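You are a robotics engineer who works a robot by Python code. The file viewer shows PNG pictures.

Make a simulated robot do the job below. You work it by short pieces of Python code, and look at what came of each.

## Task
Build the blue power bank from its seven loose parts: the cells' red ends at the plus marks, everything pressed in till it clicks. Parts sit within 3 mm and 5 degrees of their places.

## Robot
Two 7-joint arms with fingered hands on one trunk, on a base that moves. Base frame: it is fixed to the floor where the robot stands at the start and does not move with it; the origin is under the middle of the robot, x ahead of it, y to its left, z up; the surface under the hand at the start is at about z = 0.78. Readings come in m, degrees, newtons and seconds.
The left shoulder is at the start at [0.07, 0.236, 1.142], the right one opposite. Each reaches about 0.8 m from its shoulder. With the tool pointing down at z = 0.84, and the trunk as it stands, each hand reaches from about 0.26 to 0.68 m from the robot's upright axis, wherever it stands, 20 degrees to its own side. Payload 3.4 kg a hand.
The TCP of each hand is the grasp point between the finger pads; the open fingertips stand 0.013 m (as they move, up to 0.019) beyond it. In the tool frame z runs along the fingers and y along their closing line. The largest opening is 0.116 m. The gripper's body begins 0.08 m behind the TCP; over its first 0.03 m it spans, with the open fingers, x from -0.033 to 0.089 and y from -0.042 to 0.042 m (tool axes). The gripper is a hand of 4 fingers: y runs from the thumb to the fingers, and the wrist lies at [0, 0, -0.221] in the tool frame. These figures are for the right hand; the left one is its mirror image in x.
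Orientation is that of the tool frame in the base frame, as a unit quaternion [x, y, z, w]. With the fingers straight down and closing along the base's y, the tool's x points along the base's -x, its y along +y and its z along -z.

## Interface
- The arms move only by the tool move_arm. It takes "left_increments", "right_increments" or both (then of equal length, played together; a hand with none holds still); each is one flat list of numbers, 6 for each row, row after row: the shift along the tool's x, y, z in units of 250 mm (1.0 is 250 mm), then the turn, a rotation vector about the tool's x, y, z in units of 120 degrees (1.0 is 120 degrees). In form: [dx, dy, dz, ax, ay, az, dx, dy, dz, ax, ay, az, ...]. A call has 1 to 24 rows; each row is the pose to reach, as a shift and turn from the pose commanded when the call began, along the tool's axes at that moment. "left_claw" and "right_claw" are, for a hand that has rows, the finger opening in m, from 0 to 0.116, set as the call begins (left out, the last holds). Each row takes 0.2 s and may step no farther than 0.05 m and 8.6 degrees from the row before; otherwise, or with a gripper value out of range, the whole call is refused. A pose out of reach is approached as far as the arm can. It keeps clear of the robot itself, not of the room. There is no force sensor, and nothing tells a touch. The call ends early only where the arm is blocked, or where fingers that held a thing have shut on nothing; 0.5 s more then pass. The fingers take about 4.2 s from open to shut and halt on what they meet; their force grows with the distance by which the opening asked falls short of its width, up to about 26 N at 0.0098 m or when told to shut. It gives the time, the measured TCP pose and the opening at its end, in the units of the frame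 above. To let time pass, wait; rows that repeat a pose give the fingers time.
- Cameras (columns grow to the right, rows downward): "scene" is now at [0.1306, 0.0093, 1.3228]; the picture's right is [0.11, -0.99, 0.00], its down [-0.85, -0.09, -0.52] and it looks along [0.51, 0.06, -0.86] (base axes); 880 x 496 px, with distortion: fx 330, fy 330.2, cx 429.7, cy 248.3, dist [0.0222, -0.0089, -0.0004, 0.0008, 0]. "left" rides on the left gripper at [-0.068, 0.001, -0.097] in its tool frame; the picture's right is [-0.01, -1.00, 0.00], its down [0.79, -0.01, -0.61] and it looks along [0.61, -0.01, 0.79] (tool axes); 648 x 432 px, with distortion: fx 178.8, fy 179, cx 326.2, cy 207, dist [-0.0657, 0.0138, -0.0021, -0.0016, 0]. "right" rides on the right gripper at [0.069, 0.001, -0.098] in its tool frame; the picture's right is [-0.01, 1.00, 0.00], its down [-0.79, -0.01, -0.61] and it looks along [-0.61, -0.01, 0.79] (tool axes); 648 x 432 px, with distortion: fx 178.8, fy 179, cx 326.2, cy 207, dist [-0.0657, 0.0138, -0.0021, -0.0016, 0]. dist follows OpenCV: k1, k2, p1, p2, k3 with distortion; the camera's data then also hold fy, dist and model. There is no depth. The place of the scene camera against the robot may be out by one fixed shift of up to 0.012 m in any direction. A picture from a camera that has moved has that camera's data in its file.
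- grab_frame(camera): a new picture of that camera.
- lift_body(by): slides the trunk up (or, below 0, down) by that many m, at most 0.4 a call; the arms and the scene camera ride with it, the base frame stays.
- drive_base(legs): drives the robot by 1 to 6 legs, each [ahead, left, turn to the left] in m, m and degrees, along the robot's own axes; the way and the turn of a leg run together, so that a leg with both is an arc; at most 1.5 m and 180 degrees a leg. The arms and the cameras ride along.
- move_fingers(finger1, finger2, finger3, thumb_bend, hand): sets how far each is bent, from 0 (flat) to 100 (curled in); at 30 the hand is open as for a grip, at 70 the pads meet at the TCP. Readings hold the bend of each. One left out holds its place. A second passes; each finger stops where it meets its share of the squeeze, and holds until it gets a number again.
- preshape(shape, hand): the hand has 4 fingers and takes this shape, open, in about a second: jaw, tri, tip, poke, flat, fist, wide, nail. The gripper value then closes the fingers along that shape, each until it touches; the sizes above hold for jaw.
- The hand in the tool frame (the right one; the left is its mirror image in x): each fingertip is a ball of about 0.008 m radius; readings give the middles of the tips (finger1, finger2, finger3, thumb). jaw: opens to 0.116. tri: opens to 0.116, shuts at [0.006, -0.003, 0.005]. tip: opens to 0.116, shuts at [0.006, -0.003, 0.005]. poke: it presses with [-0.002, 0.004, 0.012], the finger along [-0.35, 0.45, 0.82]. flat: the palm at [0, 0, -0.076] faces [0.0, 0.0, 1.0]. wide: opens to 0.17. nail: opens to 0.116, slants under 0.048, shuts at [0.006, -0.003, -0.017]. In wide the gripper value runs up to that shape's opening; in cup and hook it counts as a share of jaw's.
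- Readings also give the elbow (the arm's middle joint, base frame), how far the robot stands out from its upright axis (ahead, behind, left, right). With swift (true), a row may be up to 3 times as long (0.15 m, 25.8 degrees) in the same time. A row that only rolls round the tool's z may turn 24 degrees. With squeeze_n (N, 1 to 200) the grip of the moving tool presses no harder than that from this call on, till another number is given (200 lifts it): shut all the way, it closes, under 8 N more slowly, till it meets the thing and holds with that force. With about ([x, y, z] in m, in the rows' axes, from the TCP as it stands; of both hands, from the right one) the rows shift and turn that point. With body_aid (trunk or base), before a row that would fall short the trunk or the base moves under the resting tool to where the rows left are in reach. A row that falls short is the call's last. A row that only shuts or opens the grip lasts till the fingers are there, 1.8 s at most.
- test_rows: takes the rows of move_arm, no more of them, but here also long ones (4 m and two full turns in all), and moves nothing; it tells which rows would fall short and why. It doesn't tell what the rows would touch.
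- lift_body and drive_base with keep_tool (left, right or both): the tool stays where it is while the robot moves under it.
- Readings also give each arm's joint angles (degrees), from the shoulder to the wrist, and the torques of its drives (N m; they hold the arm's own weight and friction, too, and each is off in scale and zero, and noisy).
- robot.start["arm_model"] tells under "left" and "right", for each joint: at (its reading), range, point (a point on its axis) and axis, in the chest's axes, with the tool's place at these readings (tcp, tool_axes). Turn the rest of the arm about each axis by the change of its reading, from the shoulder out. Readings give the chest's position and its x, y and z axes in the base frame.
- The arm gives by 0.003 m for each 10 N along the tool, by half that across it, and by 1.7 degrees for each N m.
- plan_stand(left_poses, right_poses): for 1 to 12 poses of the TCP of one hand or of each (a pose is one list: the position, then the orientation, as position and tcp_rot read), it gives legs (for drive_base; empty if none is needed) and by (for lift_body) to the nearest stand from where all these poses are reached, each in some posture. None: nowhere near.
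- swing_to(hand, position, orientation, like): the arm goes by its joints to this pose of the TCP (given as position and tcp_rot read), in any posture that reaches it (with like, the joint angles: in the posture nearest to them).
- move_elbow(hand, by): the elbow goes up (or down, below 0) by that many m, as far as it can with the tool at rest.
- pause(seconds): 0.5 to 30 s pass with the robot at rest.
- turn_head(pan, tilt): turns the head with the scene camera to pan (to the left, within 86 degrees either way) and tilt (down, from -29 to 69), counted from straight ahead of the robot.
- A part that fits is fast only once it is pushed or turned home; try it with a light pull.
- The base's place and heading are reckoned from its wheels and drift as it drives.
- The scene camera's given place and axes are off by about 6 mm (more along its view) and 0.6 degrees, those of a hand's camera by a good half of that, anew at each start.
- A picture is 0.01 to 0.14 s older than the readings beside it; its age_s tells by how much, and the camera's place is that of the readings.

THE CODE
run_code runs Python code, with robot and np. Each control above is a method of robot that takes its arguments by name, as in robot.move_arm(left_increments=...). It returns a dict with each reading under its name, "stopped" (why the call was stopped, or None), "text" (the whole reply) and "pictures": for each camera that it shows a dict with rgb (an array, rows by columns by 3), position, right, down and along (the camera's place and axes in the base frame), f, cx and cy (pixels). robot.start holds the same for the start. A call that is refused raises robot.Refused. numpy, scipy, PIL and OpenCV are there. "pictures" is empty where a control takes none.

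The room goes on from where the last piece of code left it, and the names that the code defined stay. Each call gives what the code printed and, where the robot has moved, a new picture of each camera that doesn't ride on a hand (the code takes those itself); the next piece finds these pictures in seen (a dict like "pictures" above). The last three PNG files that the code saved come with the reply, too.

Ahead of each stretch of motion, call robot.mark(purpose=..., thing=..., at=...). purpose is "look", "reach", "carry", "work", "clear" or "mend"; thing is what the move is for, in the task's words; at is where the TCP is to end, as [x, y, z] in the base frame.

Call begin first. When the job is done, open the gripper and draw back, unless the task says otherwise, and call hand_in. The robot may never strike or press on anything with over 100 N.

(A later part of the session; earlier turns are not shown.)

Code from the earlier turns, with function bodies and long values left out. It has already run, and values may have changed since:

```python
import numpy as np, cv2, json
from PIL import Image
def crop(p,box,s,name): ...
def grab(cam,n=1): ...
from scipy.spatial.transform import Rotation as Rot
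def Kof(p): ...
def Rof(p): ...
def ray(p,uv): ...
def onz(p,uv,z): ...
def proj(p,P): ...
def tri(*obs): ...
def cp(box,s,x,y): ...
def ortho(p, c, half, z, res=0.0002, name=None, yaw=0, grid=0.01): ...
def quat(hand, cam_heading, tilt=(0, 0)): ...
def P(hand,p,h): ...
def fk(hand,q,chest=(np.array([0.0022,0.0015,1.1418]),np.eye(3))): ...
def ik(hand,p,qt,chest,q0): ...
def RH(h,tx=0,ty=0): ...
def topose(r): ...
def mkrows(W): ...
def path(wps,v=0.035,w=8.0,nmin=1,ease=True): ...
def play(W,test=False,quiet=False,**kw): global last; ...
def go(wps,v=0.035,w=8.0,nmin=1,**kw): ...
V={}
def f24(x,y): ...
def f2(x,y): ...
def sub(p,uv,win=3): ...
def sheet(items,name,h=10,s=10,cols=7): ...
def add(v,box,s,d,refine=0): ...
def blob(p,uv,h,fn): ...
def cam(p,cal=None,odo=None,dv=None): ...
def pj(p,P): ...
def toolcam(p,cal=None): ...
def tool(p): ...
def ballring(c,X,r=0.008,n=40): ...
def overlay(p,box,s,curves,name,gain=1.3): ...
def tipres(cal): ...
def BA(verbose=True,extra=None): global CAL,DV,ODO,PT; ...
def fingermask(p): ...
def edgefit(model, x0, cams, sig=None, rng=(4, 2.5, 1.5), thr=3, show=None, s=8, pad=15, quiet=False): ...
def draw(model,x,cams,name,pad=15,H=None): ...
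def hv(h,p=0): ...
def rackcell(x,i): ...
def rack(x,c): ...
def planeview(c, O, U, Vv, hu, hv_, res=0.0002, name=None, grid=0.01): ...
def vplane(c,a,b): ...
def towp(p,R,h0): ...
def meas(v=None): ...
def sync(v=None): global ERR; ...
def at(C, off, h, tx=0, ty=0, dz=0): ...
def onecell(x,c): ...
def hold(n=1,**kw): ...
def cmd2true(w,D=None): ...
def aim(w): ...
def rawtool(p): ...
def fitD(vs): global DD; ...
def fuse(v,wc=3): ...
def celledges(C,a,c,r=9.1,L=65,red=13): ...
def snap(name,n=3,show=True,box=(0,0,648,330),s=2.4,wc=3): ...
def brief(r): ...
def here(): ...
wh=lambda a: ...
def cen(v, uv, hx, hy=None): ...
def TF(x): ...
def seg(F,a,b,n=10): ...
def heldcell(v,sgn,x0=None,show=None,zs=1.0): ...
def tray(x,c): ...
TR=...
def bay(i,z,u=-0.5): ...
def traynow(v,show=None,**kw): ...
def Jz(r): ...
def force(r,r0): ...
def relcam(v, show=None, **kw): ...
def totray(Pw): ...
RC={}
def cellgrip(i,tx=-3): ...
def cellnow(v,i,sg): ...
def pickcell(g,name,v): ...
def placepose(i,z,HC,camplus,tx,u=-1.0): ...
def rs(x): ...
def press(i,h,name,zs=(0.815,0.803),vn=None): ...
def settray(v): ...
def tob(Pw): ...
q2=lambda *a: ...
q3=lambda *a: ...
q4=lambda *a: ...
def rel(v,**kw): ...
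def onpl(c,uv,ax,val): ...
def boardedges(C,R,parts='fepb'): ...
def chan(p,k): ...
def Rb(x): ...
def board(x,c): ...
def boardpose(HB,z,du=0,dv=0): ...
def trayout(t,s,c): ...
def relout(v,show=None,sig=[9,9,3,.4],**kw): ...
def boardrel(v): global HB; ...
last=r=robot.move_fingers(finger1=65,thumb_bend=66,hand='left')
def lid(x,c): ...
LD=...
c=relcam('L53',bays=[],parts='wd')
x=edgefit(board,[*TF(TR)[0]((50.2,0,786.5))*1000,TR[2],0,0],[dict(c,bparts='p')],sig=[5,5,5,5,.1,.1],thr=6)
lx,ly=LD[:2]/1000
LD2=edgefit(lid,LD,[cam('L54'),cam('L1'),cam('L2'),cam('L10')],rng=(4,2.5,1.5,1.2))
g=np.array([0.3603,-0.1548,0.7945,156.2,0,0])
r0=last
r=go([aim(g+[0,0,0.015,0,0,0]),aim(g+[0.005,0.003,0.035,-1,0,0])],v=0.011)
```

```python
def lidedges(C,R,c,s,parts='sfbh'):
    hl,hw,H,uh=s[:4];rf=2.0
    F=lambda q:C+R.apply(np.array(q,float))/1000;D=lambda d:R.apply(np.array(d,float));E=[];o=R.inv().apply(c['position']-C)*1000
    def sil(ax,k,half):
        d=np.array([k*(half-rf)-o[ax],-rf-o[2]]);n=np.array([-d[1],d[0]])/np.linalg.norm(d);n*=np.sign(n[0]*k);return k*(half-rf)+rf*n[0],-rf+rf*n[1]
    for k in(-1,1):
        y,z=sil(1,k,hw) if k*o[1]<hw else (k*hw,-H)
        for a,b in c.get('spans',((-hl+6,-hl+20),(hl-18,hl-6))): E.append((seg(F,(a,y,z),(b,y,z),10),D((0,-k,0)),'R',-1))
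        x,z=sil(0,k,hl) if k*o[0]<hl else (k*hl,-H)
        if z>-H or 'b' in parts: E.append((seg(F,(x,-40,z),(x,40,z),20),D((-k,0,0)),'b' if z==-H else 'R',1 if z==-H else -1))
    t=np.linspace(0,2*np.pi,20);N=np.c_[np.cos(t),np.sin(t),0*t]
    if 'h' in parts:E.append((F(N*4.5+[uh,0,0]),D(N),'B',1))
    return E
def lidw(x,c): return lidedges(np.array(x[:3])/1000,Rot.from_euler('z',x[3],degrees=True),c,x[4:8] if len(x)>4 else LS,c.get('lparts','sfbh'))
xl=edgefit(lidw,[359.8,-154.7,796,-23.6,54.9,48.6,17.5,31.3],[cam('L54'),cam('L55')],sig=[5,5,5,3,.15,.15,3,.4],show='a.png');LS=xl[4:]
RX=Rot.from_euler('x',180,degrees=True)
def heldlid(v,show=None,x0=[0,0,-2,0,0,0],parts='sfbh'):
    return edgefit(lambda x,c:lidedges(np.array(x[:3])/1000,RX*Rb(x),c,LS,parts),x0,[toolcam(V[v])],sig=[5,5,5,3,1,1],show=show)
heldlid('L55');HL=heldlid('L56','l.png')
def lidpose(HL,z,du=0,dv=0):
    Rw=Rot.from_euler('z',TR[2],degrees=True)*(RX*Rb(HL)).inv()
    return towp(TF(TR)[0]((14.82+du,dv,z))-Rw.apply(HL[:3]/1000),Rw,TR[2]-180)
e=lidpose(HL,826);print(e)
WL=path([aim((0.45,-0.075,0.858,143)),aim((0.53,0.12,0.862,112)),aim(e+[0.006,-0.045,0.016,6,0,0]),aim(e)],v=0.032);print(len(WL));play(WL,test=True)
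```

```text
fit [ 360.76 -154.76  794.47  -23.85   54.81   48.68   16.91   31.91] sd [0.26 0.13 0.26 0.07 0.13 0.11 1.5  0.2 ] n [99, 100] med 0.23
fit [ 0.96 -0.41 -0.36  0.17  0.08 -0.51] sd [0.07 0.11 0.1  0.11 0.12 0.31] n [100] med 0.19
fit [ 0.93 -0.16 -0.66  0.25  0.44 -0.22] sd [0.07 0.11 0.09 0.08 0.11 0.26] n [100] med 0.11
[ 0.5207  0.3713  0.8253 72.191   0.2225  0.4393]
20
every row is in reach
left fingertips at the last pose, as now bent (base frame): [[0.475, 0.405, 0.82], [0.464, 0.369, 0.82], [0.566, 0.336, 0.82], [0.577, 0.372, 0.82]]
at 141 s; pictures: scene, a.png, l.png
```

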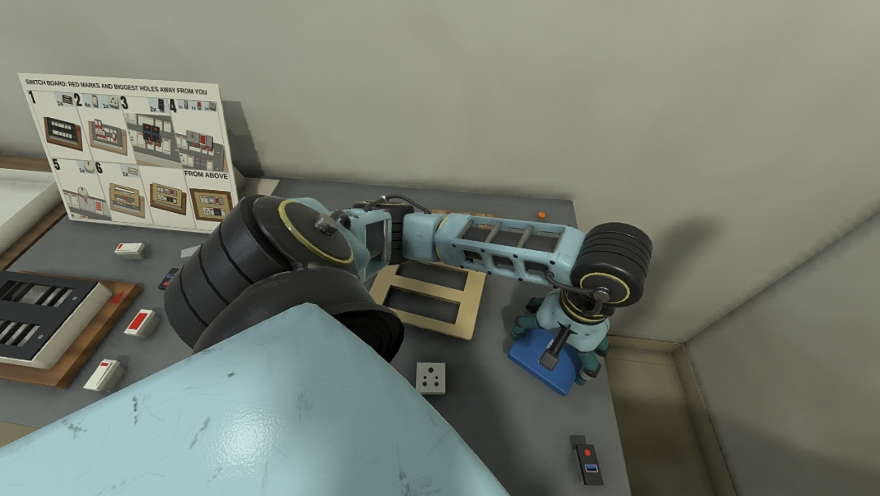

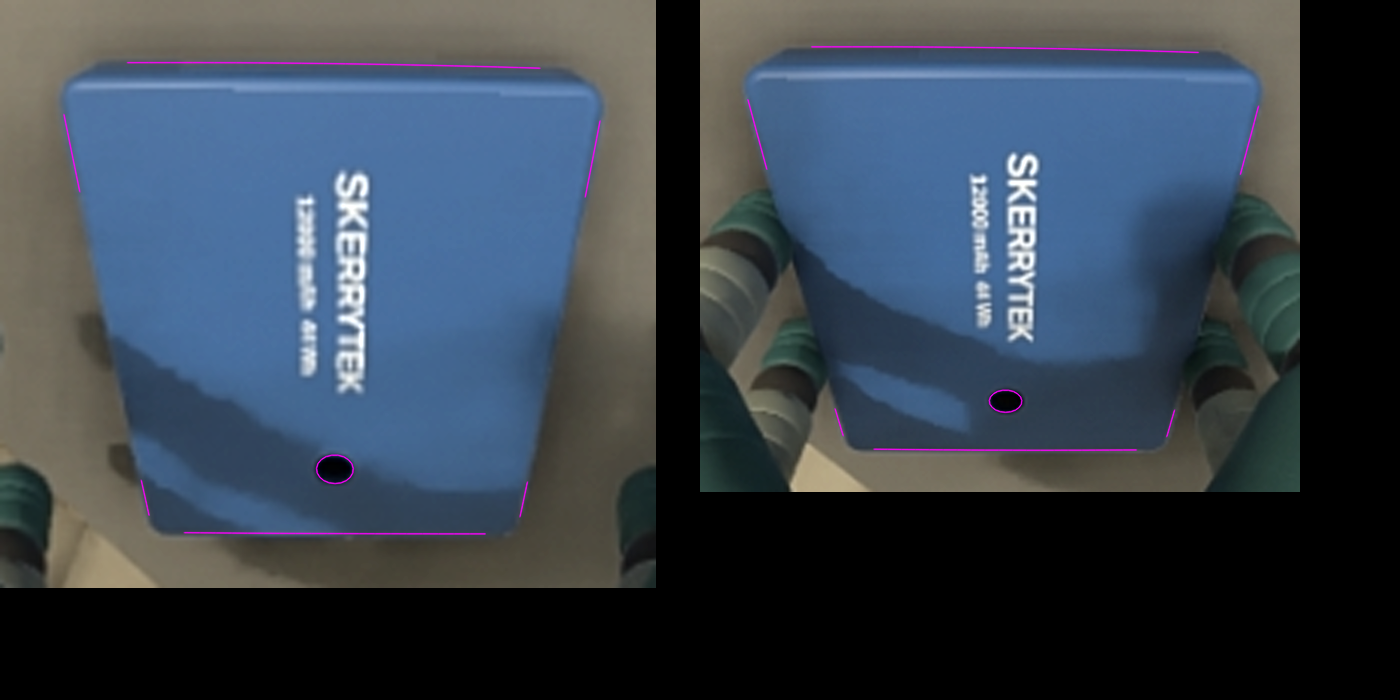

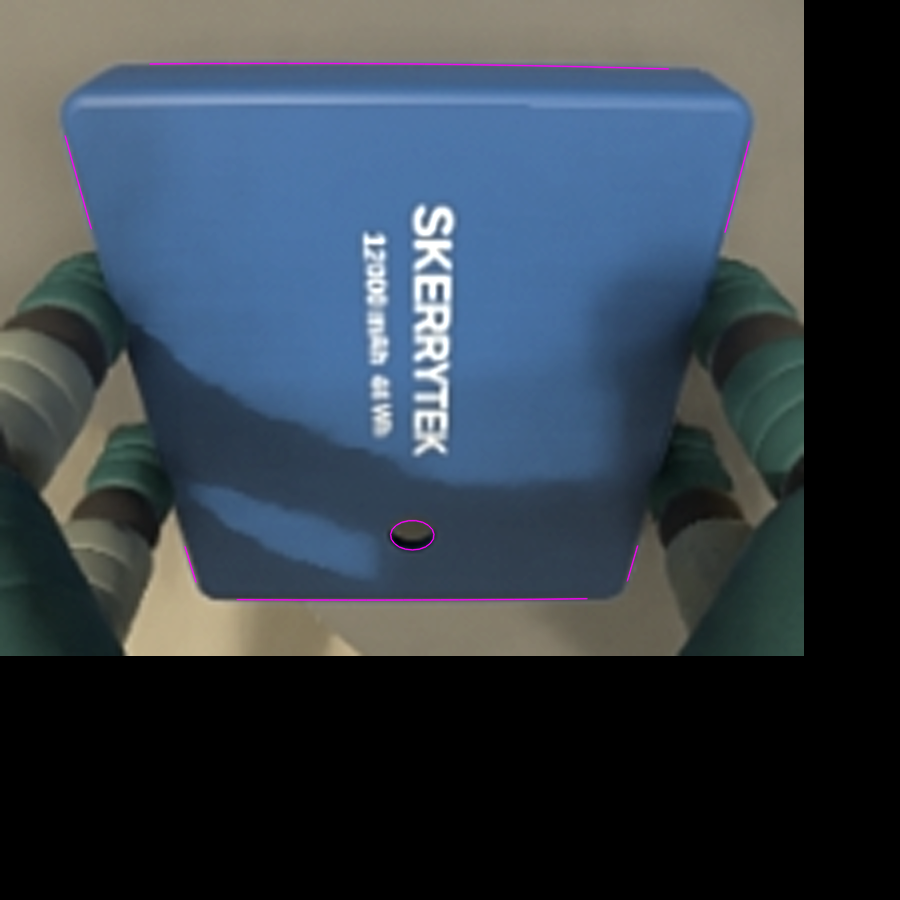

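```python
r=go([aim((0.45,-0.075,0.858,143)),aim((0.52,0.12,0.862,110)),aim(e+[-0.010,-0.035,0.012,0,0,0])],v=0.032);print(r['left_joint angles'],r['left_elbow'])
snap('L57',box=(170,20,480,290),s=4,show='a.png')
c=V['L57'];c['mask']=np.zeros((432,648),bool);c['mask'][117:]=True
RC['L57']=relcam('L57','l.png',bays=[],parts='w')
```

```text
t 145.3 None [0.5105, 0.336, 0.8357] err [-0.2 -0.3 -1.6  0.1  0.1 -0.1] w 0.0947 j7 -7.2 tq [-2.61, 12.99, 4.81, -1.46, -0.01, 0.09, -0.02]
[39.6, 133.5, -91.0, 111.5, -65.2, 43.2, -7.2] [0.2866, 0.3517, 1.2702]
L57 aim [ 0.5107  0.3363  0.8373 72.191   0.2225  0.4393] cam [ 0.2 -0.5 -1.  -0.   0.  -0.3] read [-0.2 -0.3 -1.6  0.1  0.1 -0.1]
L57 tray seen shifted u,v,h,z [-0. -0. -0. -0.]
at 145 s; pictures: scene, a.png, l.png
```

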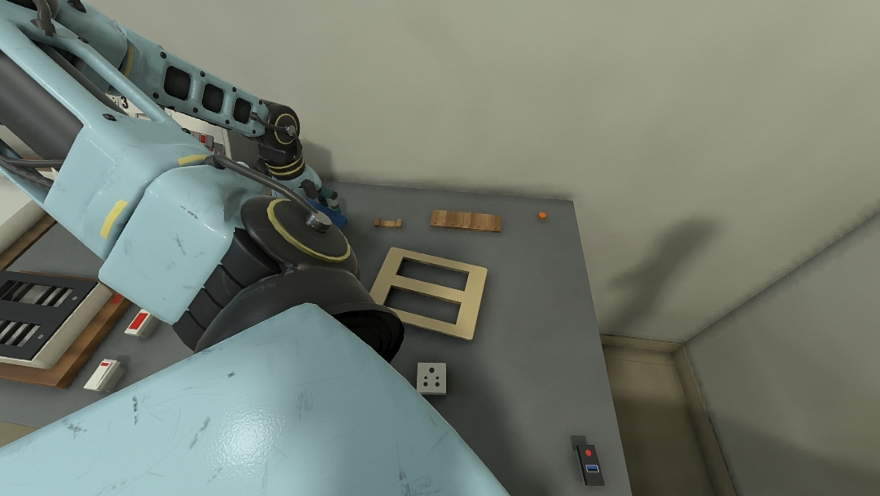

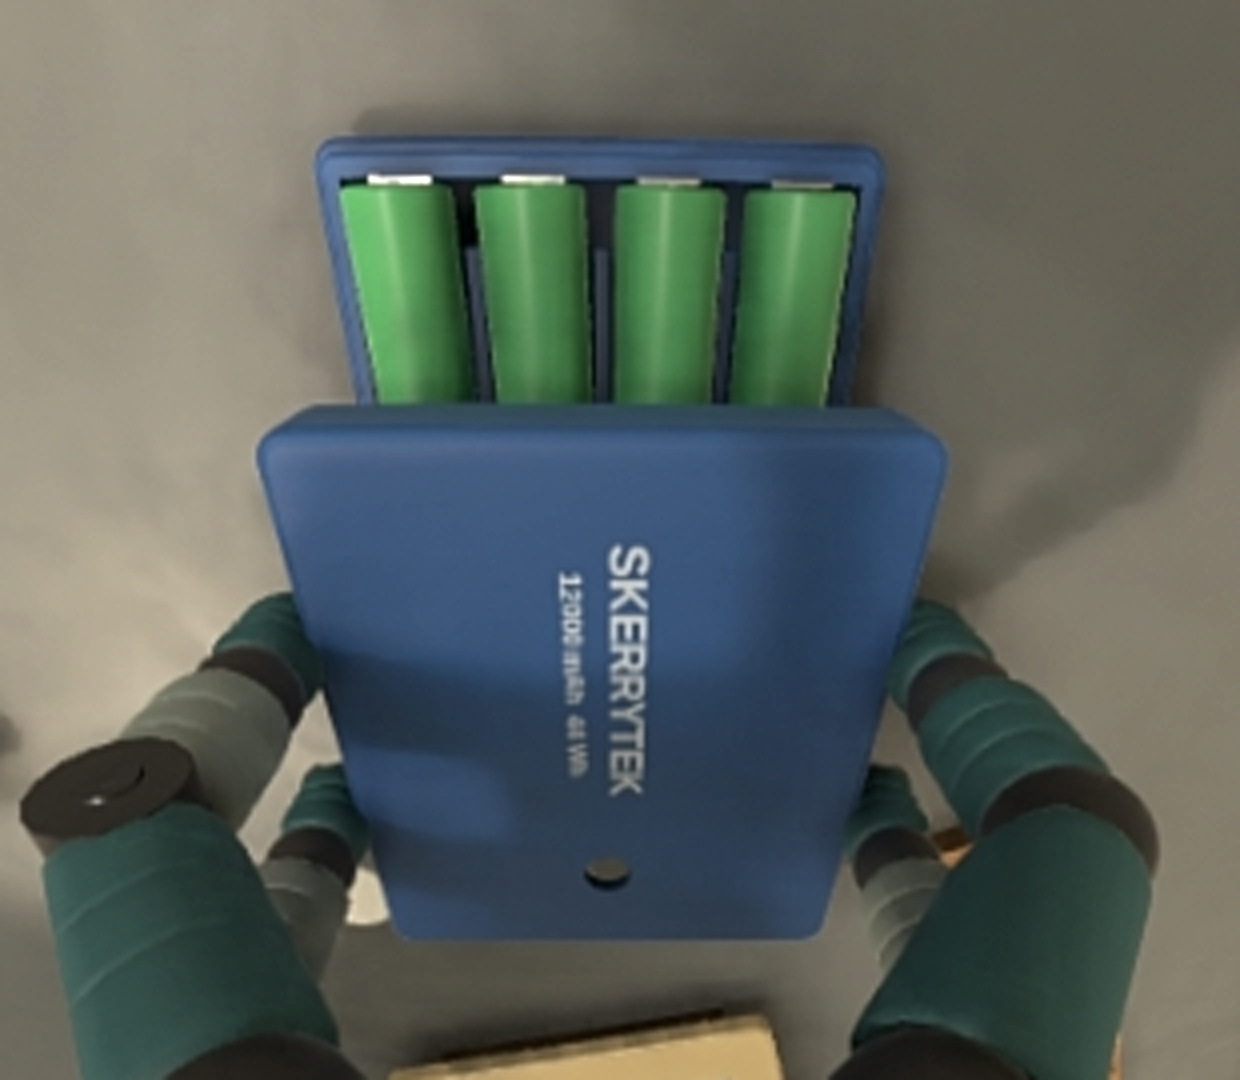

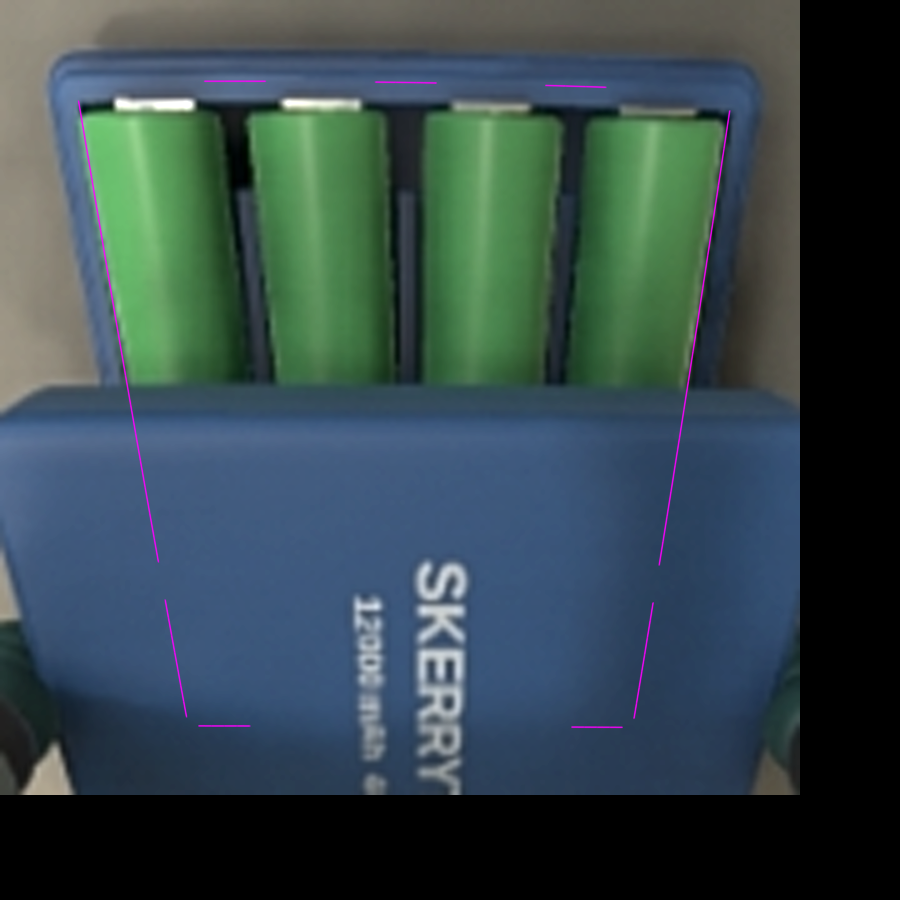

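```python
def trayback(t,c,s=None):
    F,D=TF(t);dz=t[3];ub,Wo=TB if s is None else s;E=[]
    E.append((seg(F,(ub,-40,779+dz),(ub,40,779+dz),24),D((1,0,0)),'b',1))
    for k in(-1,1): E.append((seg(F,(-34,k*Wo,786+dz),(c.get('u1',-5),k*Wo,786+dz),16),D((0,-k,0)),'R',-1))
    if c.get('inner',1):
        for k in(-1,0,1): E.append((seg(F,(TR[4],k*TR[10]-4,TR[3]+dz),(TR[4],k*TR[10]+4,TR[3]+dz),8),D((-1,0,0)),'B',1))
    return E
TR0=TR.copy()
cs=[dict(rel(v,bays=[0,1,3],parts='wm'),u1=-12) for v in('L14','L15','L16')]
TB=edgefit(lambda x,c:trayback([0,0,0,0],c,x),[-40.2,48.7],cs,thr=4)
def relback(v,x0=None,show=None,sig=[9,9,3,1],rng=(4,2.5,1.5),**kw):
    c=dict(cam(v),**kw);x=edgefit(trayback,[*TR[:3],0.01] if x0 is None else x0,[c],sig=sig,rng=rng,thr=4,show=show)
    d=x[:3]-TR[:3];print(v,'tray seen shifted u,v,h,z',np.round([d[:2]@hv(TR[2])[:2],d[:2]@hv(TR[2]+90)[:2],d[2],x[3]],2));RC[v]={'shift':x};return x
relback('L57',[*(TR[:2]+2.5*hv(TR[2])[:2]),TR[2],.1],'l.png');HL=heldlid('L57',parts='sfh');heldlid('L57','a.png')
```

```text
L14 tray seen shifted u,v,h,z [ 0.01 -0.   -0.01  0.06]
L15 tray seen shifted u,v,h,z [-0.01 -0.01 -0.03  0.08]
L16 tray seen shifted u,v,h,z [0.   0.   0.01 0.82]
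fit [-40.13  48.78] sd [0.07 0.06] n [69, 71, 67] med 0.17
fit [524.44 382.48 252.4   -0.06] sd [0.1  0.06 0.16 0.27] n [75] med 0.26
L57 tray seen shifted u,v,h,z [ 2.12  0.08 -0.03 -0.06]
numpy/_core/fromnumeric.py:3860: RuntimeWarning: Mean of empty slice.
  return _methods._mean(a, axis=axis, dtype=dtype,
numpy/_core/_methods.py:144: RuntimeWarning: invalid value encountered in scalar divide
  ret = ret.dtype.type(ret / rcount)
fit [ 0.  0. -2.  0.  0.  0.] sd [5. 5. 5. 3. 1. 1.] n [0] med nan
fit [ 0.  0. -2.  0.  0.  0.] sd [5. 5. 5. 3. 1. 1.] n [0] med nan
at 145 s; pictures: l.png, a.png
```

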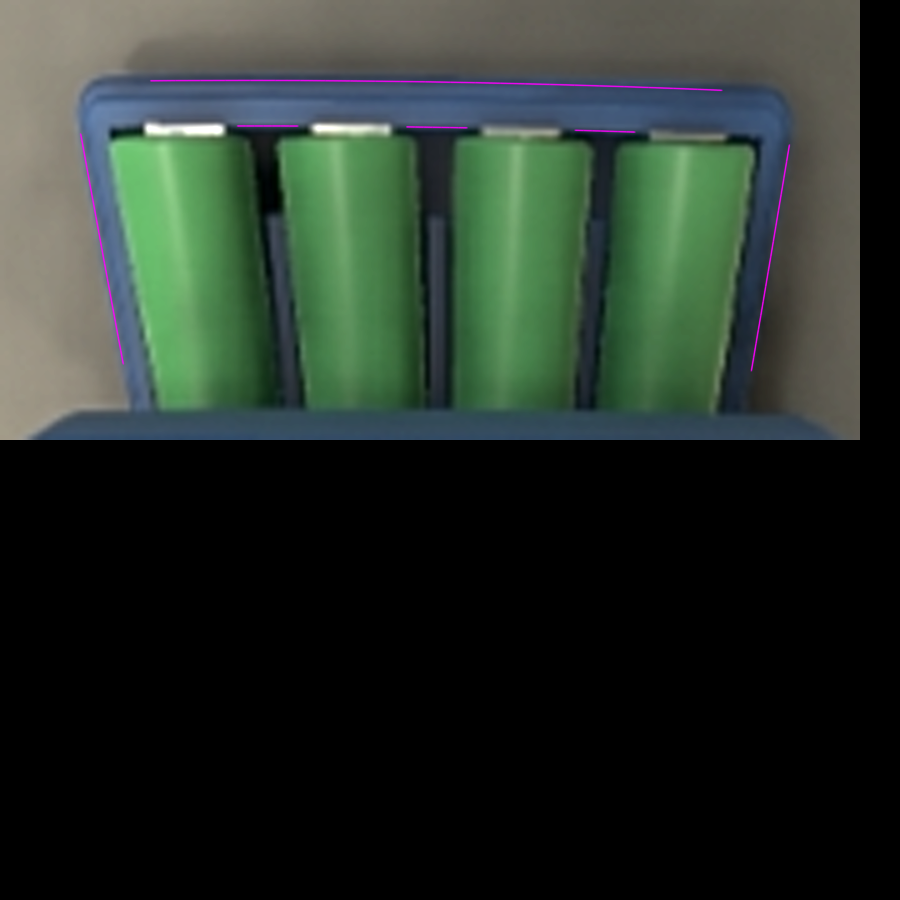

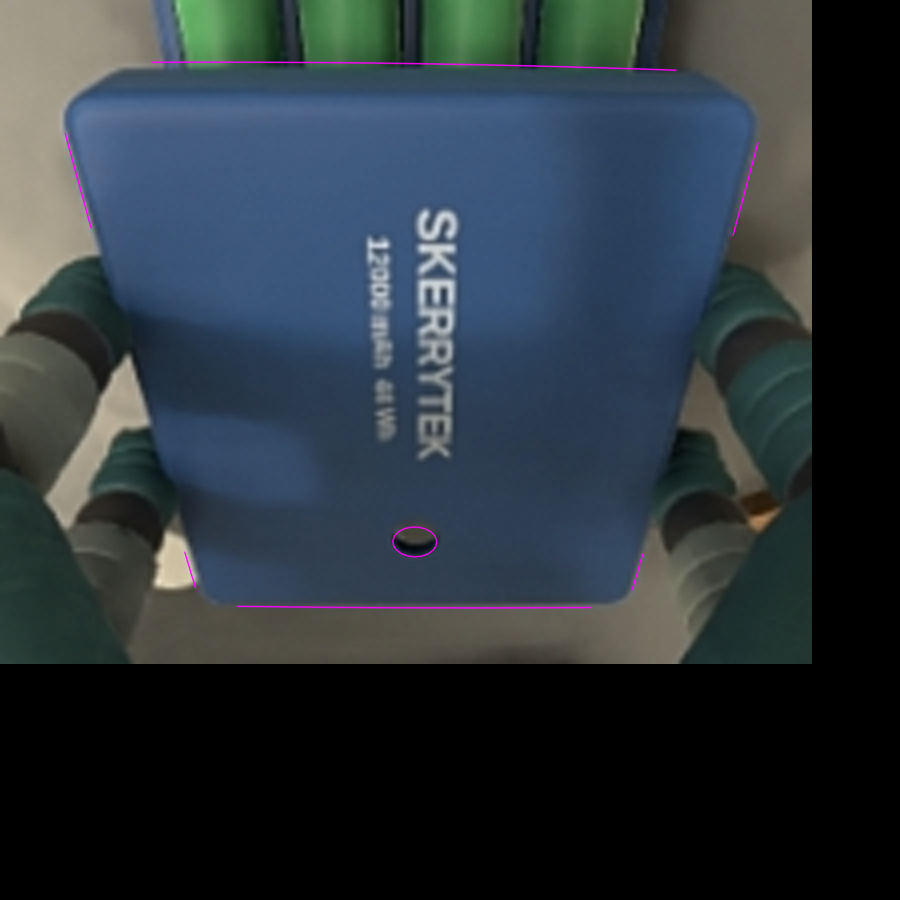

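```python
V['L57'].pop('mask');HL=heldlid('L57',x0=[.9,-.2,-.6,.2,.3,-.2]);HL=(HL+np.array([0.93,-0.16,-0.66,0.25,0.44,-0.22]))/2
dz=settray('L57');print(dz)
r=go([aim(lidpose(HL,824)+[-0.001,-0.004,0,0,0,0]),aim(lidpose(HL,819)),aim(lidpose(HL,812))],v=0.01);r0=r
snap('L58',box=(215,95,425,200),s=7)
def lidrel(v,**kw):
    x=relback(v,**kw);a,R=tool(v);Cw=a+R.apply(HL[:3]/1000);d=Cw*1000-np.r_[x[:2],x[3]]
    e=(Rot.from_euler('z',-x[2],degrees=True)*R*RX*Rb(HL)).as_euler('ZYX',degrees=True)
    q=np.r_[d@hv(x[2])-14.82,d@hv(x[2]+90),d[2],e];print('lid du,dv,z,yaw,pitch,roll',np.round(q,2));return q
heldlid('L58',x0=HL,parts='sfh')
def rr(F,u0,u1,w,z,r):
    t=np.linspace(0,np.pi/2,6);pts=[]
    for (cu,cv),a in (((u1-r,w-r),0),((u0+r,w-r),1),((u0+r,-w+r),2),((u1-r,-w+r),3)):
        pts+=[(cu+r*np.cos(x+a*np.pi/2),cv+r*np.sin(x+a*np.pi/2),z) for x in t]
    pts=np.array(pts+pts[:1]);return F(np.vstack([np.linspace(a,b,8) for a,b in zip(pts[:-1],pts[1:])]))
c=cam('L58');F=TF(TR)[0]
overlay(c,(215,95,425,200),7,[(pj(c,rr(F,-40.13,69.8,48.75,779,4)),(255,0,255)),(pj(c,rr(F,-40.13,69.8,48.75,786,4)),(255,255,0)),(pj(c,rr(F,-37.3,67,45.9,790.8,1.5)),(0,255,255))],'a.png');
```

```text
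fit [ 0.86 -0.02 -0.63  0.38  0.3  -0.03] sd [0.08 0.1  0.09 0.07 0.1  0.24] n [98] med 0.1
0.4665198309023276
t 147.8 None [0.5196, 0.3685, 0.8105] err [-0.5 -0.9 -0.8  0.2  0.   0. ] w 0.0943 j7 -13.6 tq [-3.13, 13.79, 4.84, -1.38, -0.14, -0.07, 0.03]
L58 aim [ 0.5201  0.3694  0.8113 72.0866  0.1253  0.3683] cam [-0.2 -0.6 -0.   0.2  0.  -0. ] read [-0.5 -0.9 -0.8  0.2  0.   0. ]
fit [ 1.51  0.17 -0.35  0.26  0.53 -0.1 ] sd [0.28 0.1  0.12 0.07 0.15 0.23] n [78] med 0.08
at 148 s; pictures: scene, l.png, a.png
```

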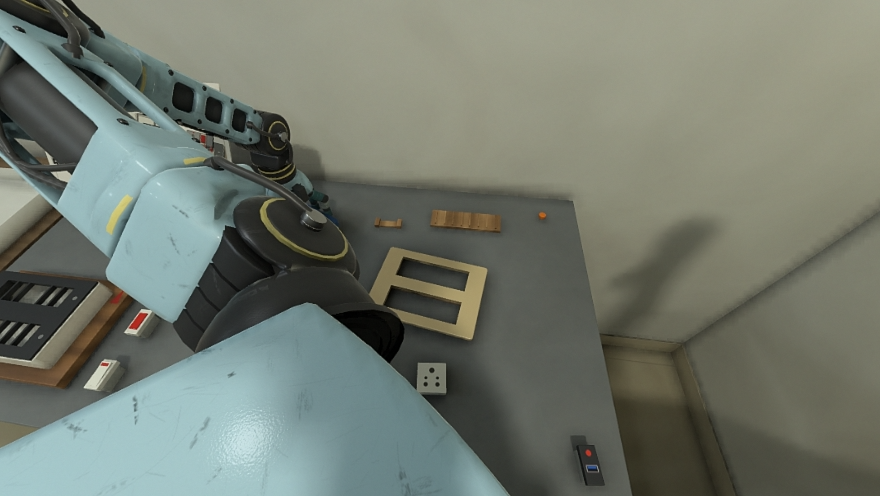

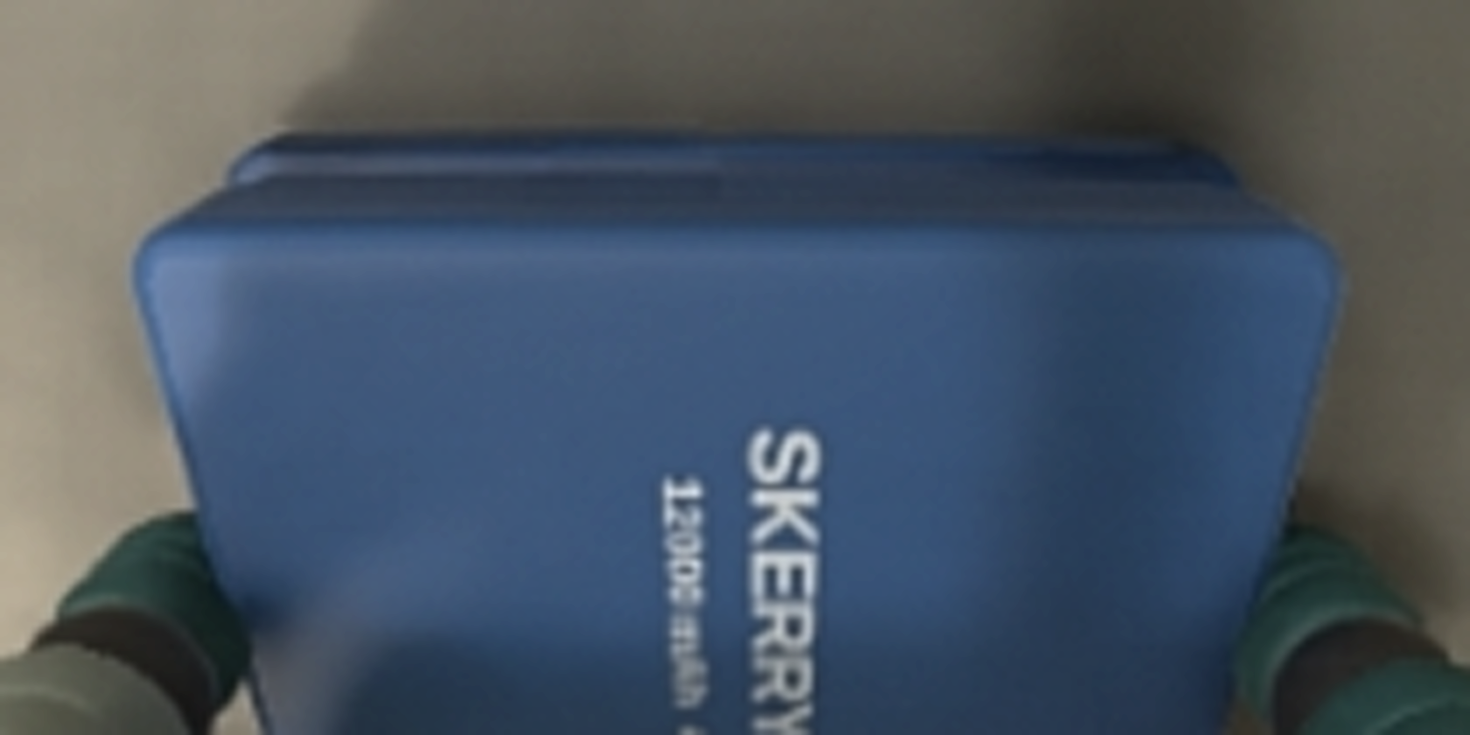

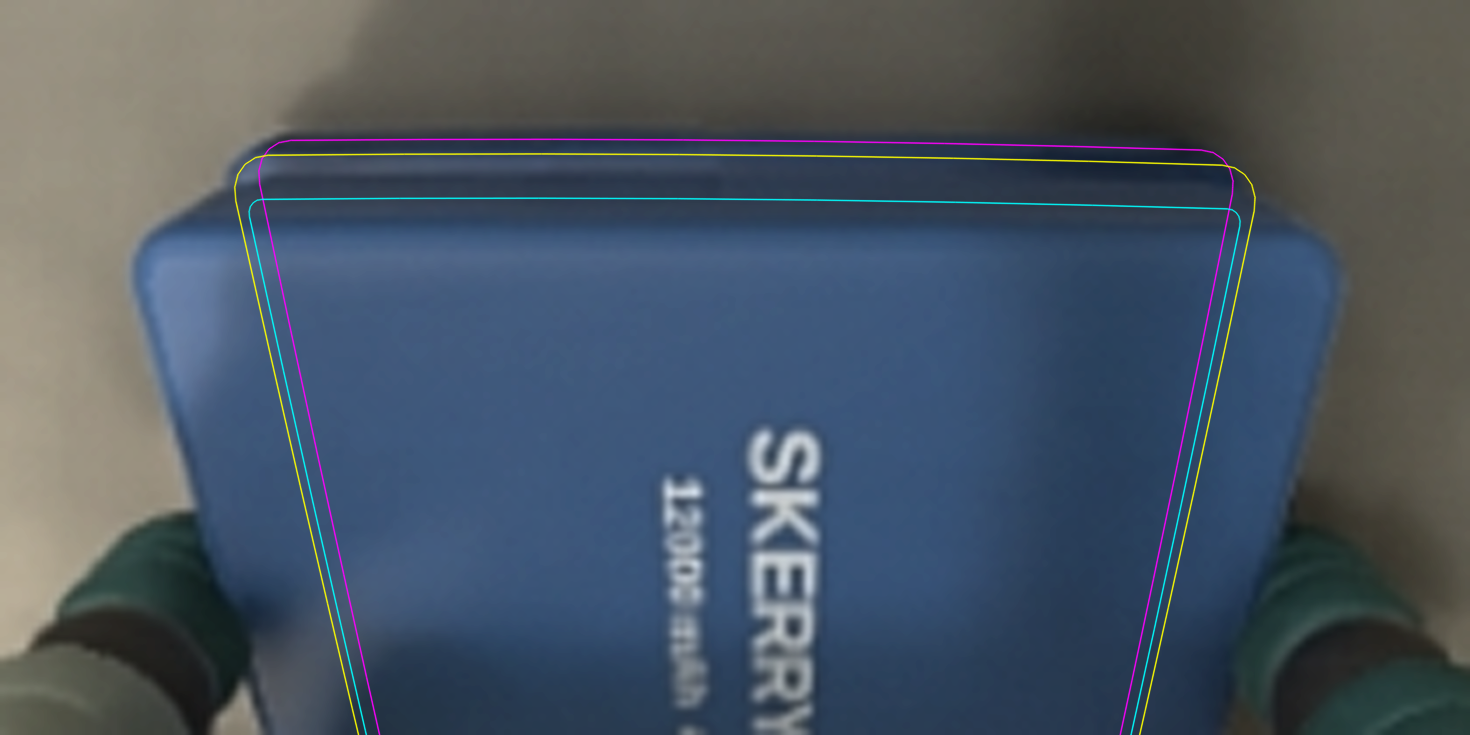

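```python
def backsil(t,c,s):
    F,D=TF(t);ub,Wo,rc=s;E=[(seg(F,(ub,-40,779),(ub,40,779),24),D((1,0,0)),'R',-1)]
    for k in(-1,1):
        a=np.radians(np.linspace(c.get('a0',48),c.get('a1',72),8));N=np.c_[-np.cos(a),k*np.sin(a),0*a]
        E.append((F(N*rc+[ub+rc,k*(Wo-rc),786]),D(-N),'R',-1))
    return E
cs2=[dict(c,a1=90) for c in cs]
BS=edgefit(lambda x,c:backsil([0,0,0],c,x),[-40.13,48.78,5],cs2,thr=4,sig=[1,.3,3])
x=edgefit(lambda x,c:backsil(x,c,BS),TR[:3]+[-.5,.8,0],[cam('L58')],thr=4,rng=(2,1.5,1.2));draw(lambda x,c:backsil(x,c,BS),x,[cam('L58')],'a.png',H=1500)
def lidvs(v,x):
    a,R=tool(v);d=(a+R.apply(HL[:3]/1000))*1000-np.r_[x[:2],0];e=(Rot.from_euler('z',-x[2],degrees=True)*R*RX*Rb(HL)).as_euler('ZYX',degrees=True)
    q=np.r_[d@hv(x[2])-14.82,d@hv(x[2]+90),d[2],e];print('lid du,dv,z,yaw,pitch,roll',np.round(q,2),'dv at back',round(q[1]-np.radians(q[3])*52,2));return q
q=lidvs('L58',x);lidvs('L58',TR)
Image.open('a.png').crop((0,0,1500,350)).save('a.png')
```

```text
fit [-40.36  48.59   5.49] sd [0.04 0.14 0.37] n [39, 36, 40] med 0.1
fit [523.54 383.59 252.58] sd [0.14 0.07 0.2 ] n [37] med 0.21
lid du,dv,z,yaw,pitch,roll [  0.96   1.04 811.82  -0.1    0.     0.  ] dv at back 1.14
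lid du,dv,z,yaw,pitch,roll [  0.32  -0.04 811.82   0.08   0.     0.  ] dv at back -0.11
at 148 s; pictures: a.png
```

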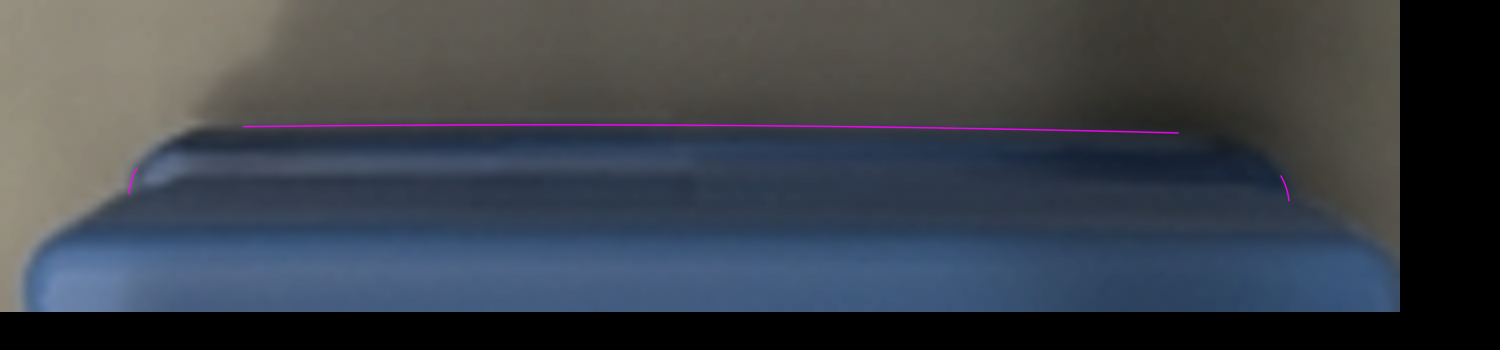

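```python
cor=dict(du=-0.8,dv=-1.0)
r=go([aim(lidpose(HL,810,**cor)),aim(lidpose(HL,805.3,**cor))],v=0.002);print('F',force(r,r0))
snap('L59',box=(215,95,425,200),s=7,wc=0);h2=heldlid('L59',x0=HL,parts='sfh')
x=edgefit(lambda x,c:backsil(x,c,BS),x,[dict(cam('L59'),a0=35,a1=50)],thr=4,rng=(2,1.5,1.2));q=lidvs('L59',x)
```

```text
t 149.0 None [0.5194, 0.3694, 0.8037] err [-0.  -1.1 -0.9  0.2  0.   0. ] w 0.0943 j7 -13.9 tq [-2.78, 12.19, 4.33, -1.73, -0.06, -0.08, 0.0]
F 3.7
L59 aim [ 0.5194  0.3705  0.8046 72.0866  0.1253  0.3683] cam [ 0.6 -0.5  0.3  0.2  0.  -0.1] read [-0.  -1.1 -0.9  0.2  0.   0. ]
fit [ 1.37  0.24 -0.35  0.22  0.45 -0.06] sd [0.28 0.11 0.12 0.08 0.15 0.24] n [79] med 0.1
fit [523.46 383.14 252.2 ] sd [0.12 0.09 0.24] n [38] med 0.21
lid du,dv,z,yaw,pitch,roll [  0.03   0.61 804.99   0.39   0.06   0.03] dv at back 0.25
at 149 s; pictures: scene, l.png
```

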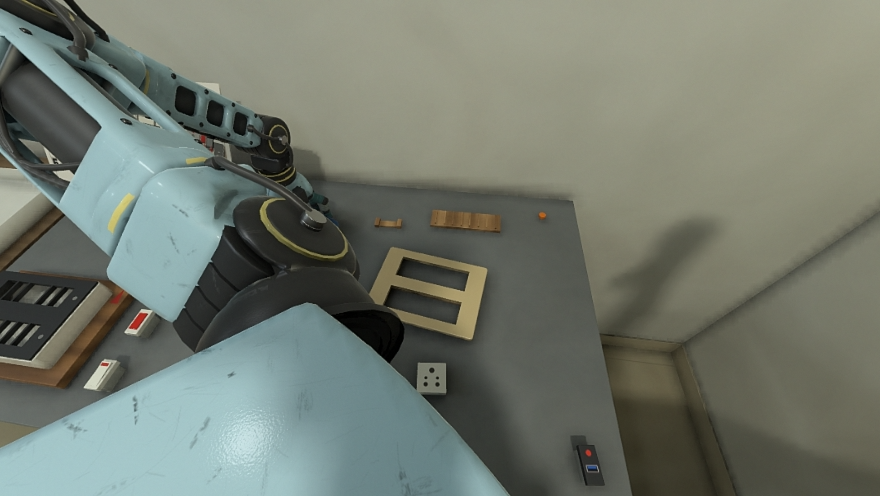

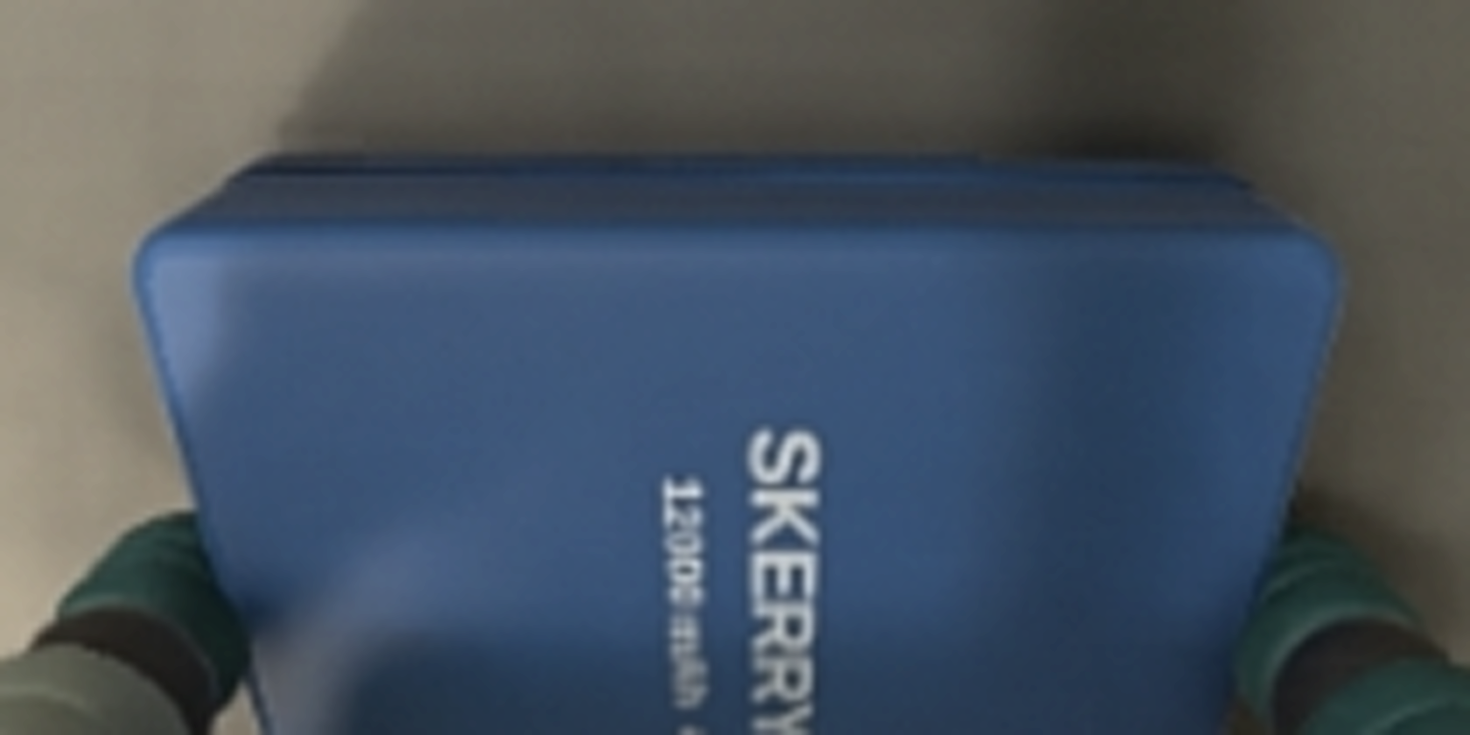

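```python
robot.mark(purpose='work',thing='lid',at=list(lidpose(HL,803,**cor)[:3]))
for z in (802,798.5):
    r=go([aim(lidpose(HL,z,**cor))],v=0.002,squeeze_n=26);print('F',force(r,r0),r['left_fingertips'])
    v='L60_%d'%z;snap(v,box=(215,95,425,200),s=7,wc=0,show='a.png' if z>800 else 'l.png');h2=heldlid(v,x0=HL,parts='sfh');print('lid top',tool(v)[0][2]*1000-h2[2]+0.3)
```

```text
t 149.7 None [0.5197, 0.3692, 0.8032] err [ 0.3 -1.3  1.9  0.2  0.   0. ] w 0.0935 j7 -13.9 tq [-2.59, 9.5, 3.1, -1.08, 0.15, -0.11, -0.05]
F 11.7 [[-0.0192, 0.0542, 0.0051], [0.0187, 0.0545, 0.0045], [0.0192, -0.0526, 0.006], [-0.0183, -0.0523, 0.0054]]
L60_802 aim [ 0.5194  0.3705  0.8013 72.0866  0.1253  0.3683] cam [ 0.8 -0.7  3.1  0.2  0.  -0.2] read [ 0.3 -1.3  1.9  0.2  0.   0. ]
fit [ 1.05  0.48 -0.62  0.27  0.35 -0.27] sd [0.27 0.12 0.12 0.08 0.15 0.27] n [80] med 0.11
lid top 804.7361532555062
t 150.3 None [0.5195, 0.3695, 0.8037] err [ 0.1 -1.   5.9  0.2 -0.  -0.1] w 0.0934 j7 -13.9 tq [-3.5, 6.15, 1.52, -0.34, 0.18, -0.23, 0.03]
F 21.9 [[-0.0192, 0.0542, 0.0051], [0.0187, 0.0545, 0.0045], [0.0192, -0.0526, 0.006], [-0.0183, -0.0523, 0.0054]]
L60_798 aim [ 0.5194  0.3705  0.7978 72.0866  0.1253  0.3683] cam [ 1.7 -1.   5.6  0.2  0.1 -0.3] read [ 0.1 -1.   5.9  0.2 -0.  -0.1]
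fit [ 1.34  0.58 -1.06  0.27  0.12 -0.14] sd [0.29 0.11 0.12 0.08 0.15 0.25] n [80] med 0.12
lid top 804.906011903739
at 150 s; pictures: scene, a.png, l.png
```

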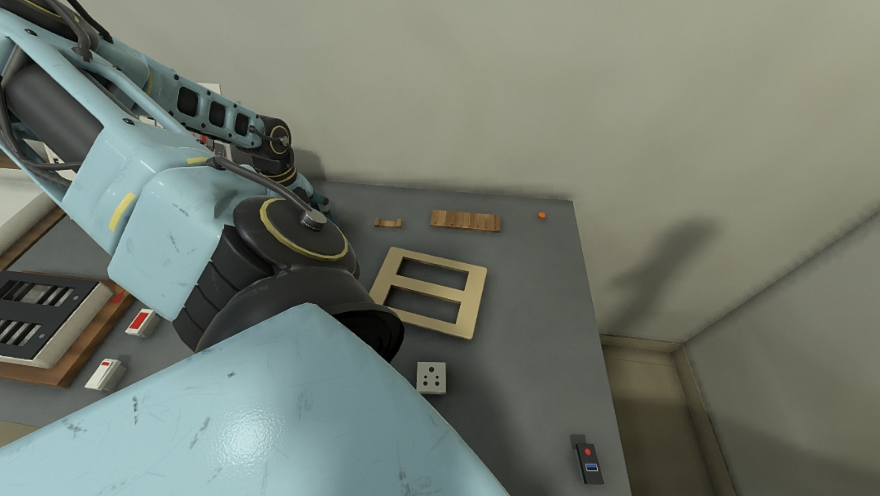

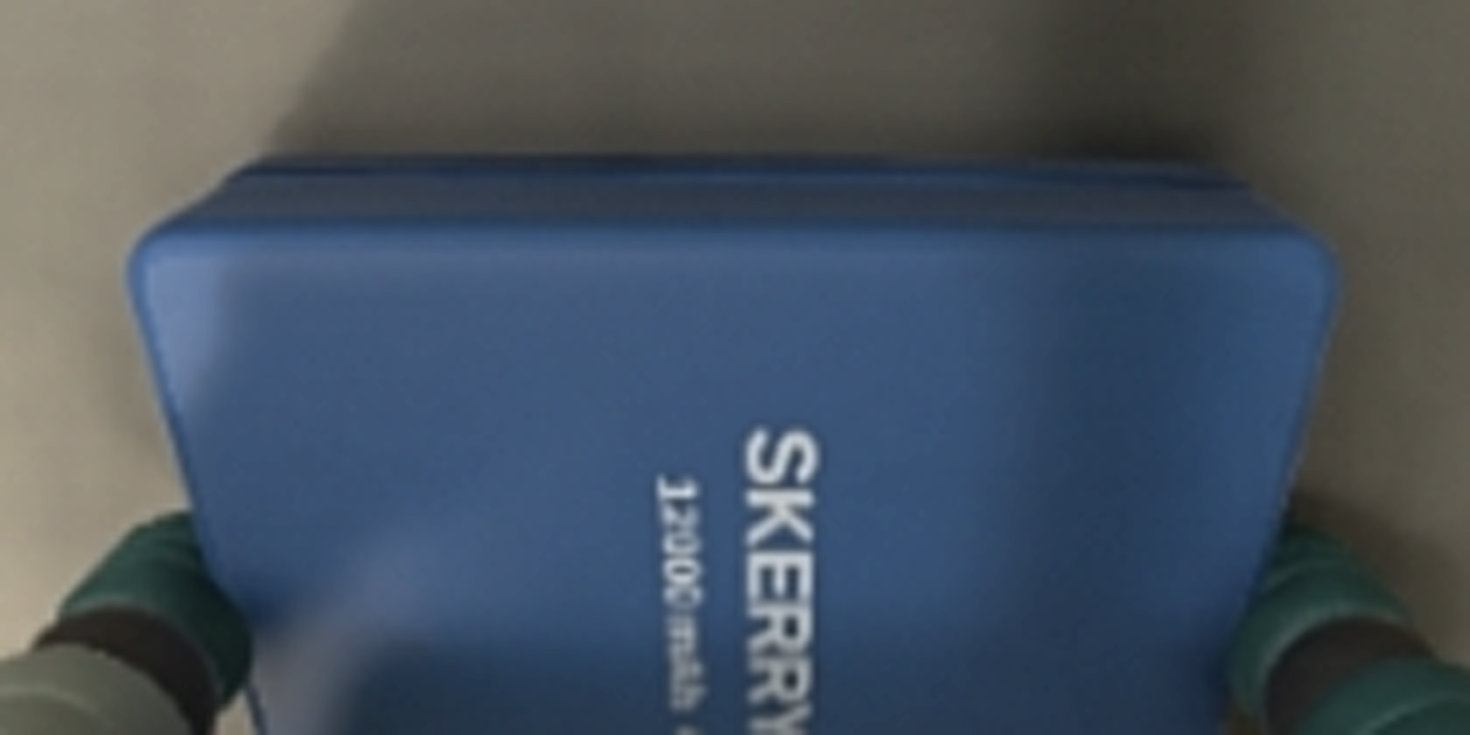

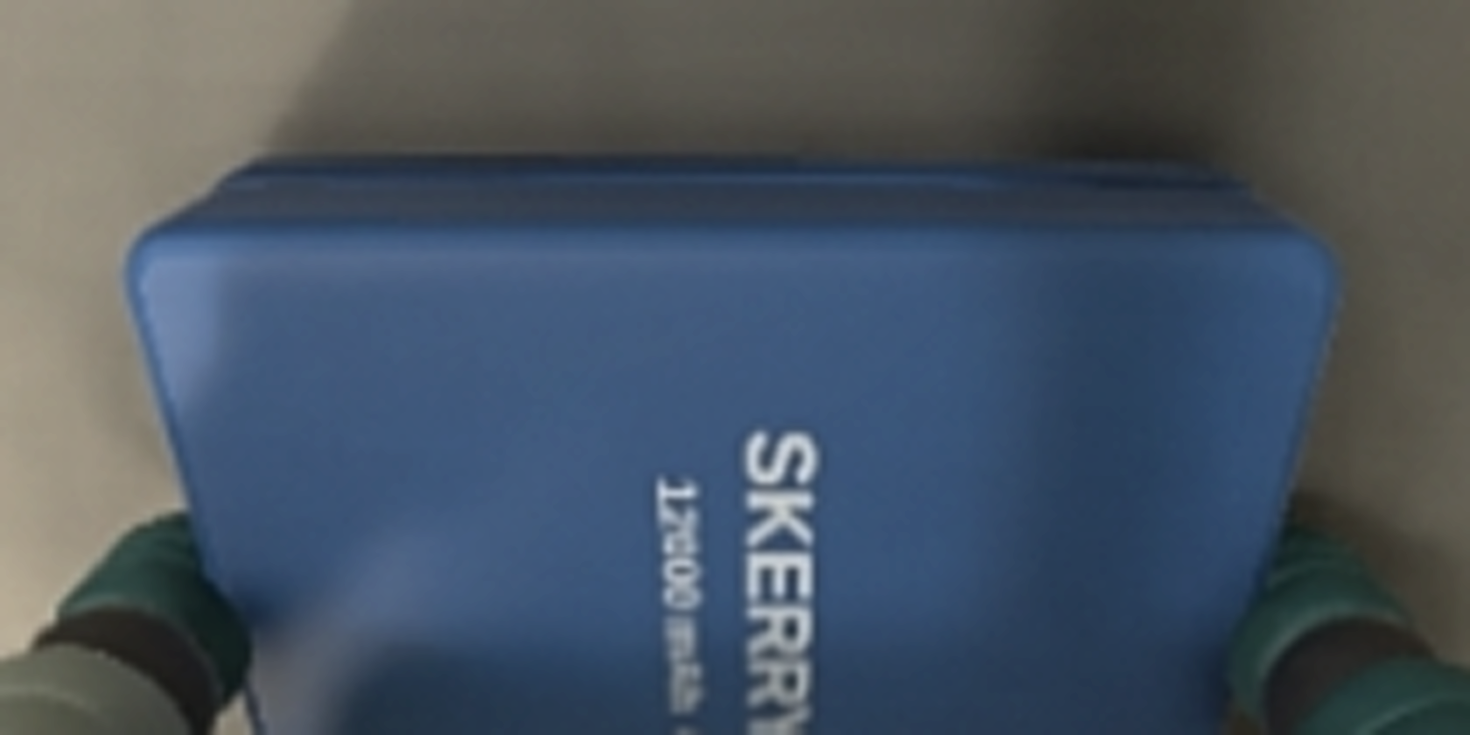

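```python
z=794.5
r=go([aim(lidpose(HL,z,**cor))],v=0.002);print('F',force(r,r0),r['left_fingertips'])
v='L61';snap(v,box=(215,95,425,200),s=7,wc=0);h2=heldlid(v,x0=h2,parts='sfh');print('lid top',tool(v)[0][2]*1000-h2[2]+0.3)
```

```text
t 151.3 None [0.5194, 0.3699, 0.8025] err [-0.  -0.6  8.7  0.1  0.2 -0.4] w 0.0936 j7 -14.0 tq [-3.16, 2.8, -0.18, 0.17, 0.33, 0.08, 0.02]
F 31.8 [[-0.0192, 0.0542, 0.0051], [0.0187, 0.0545, 0.0045], [0.0192, -0.0526, 0.006], [-0.0189, -0.0525, 0.005]]
L61 aim [ 0.5194  0.3705  0.7938 72.0866  0.1253  0.3683] cam [ 1.1 -0.7  8.3  0.1  0.2 -0.3] read [-0.  -0.6  8.7  0.1  0.2 -0.4]
fit [ 1.12  0.48 -1.37  0.26  0.07 -0.4 ] sd [0.27 0.12 0.11 0.07 0.14 0.3 ] n [80] med 0.11
lid top 803.9726453873169
at 151 s; pictures: scene, l.png
```

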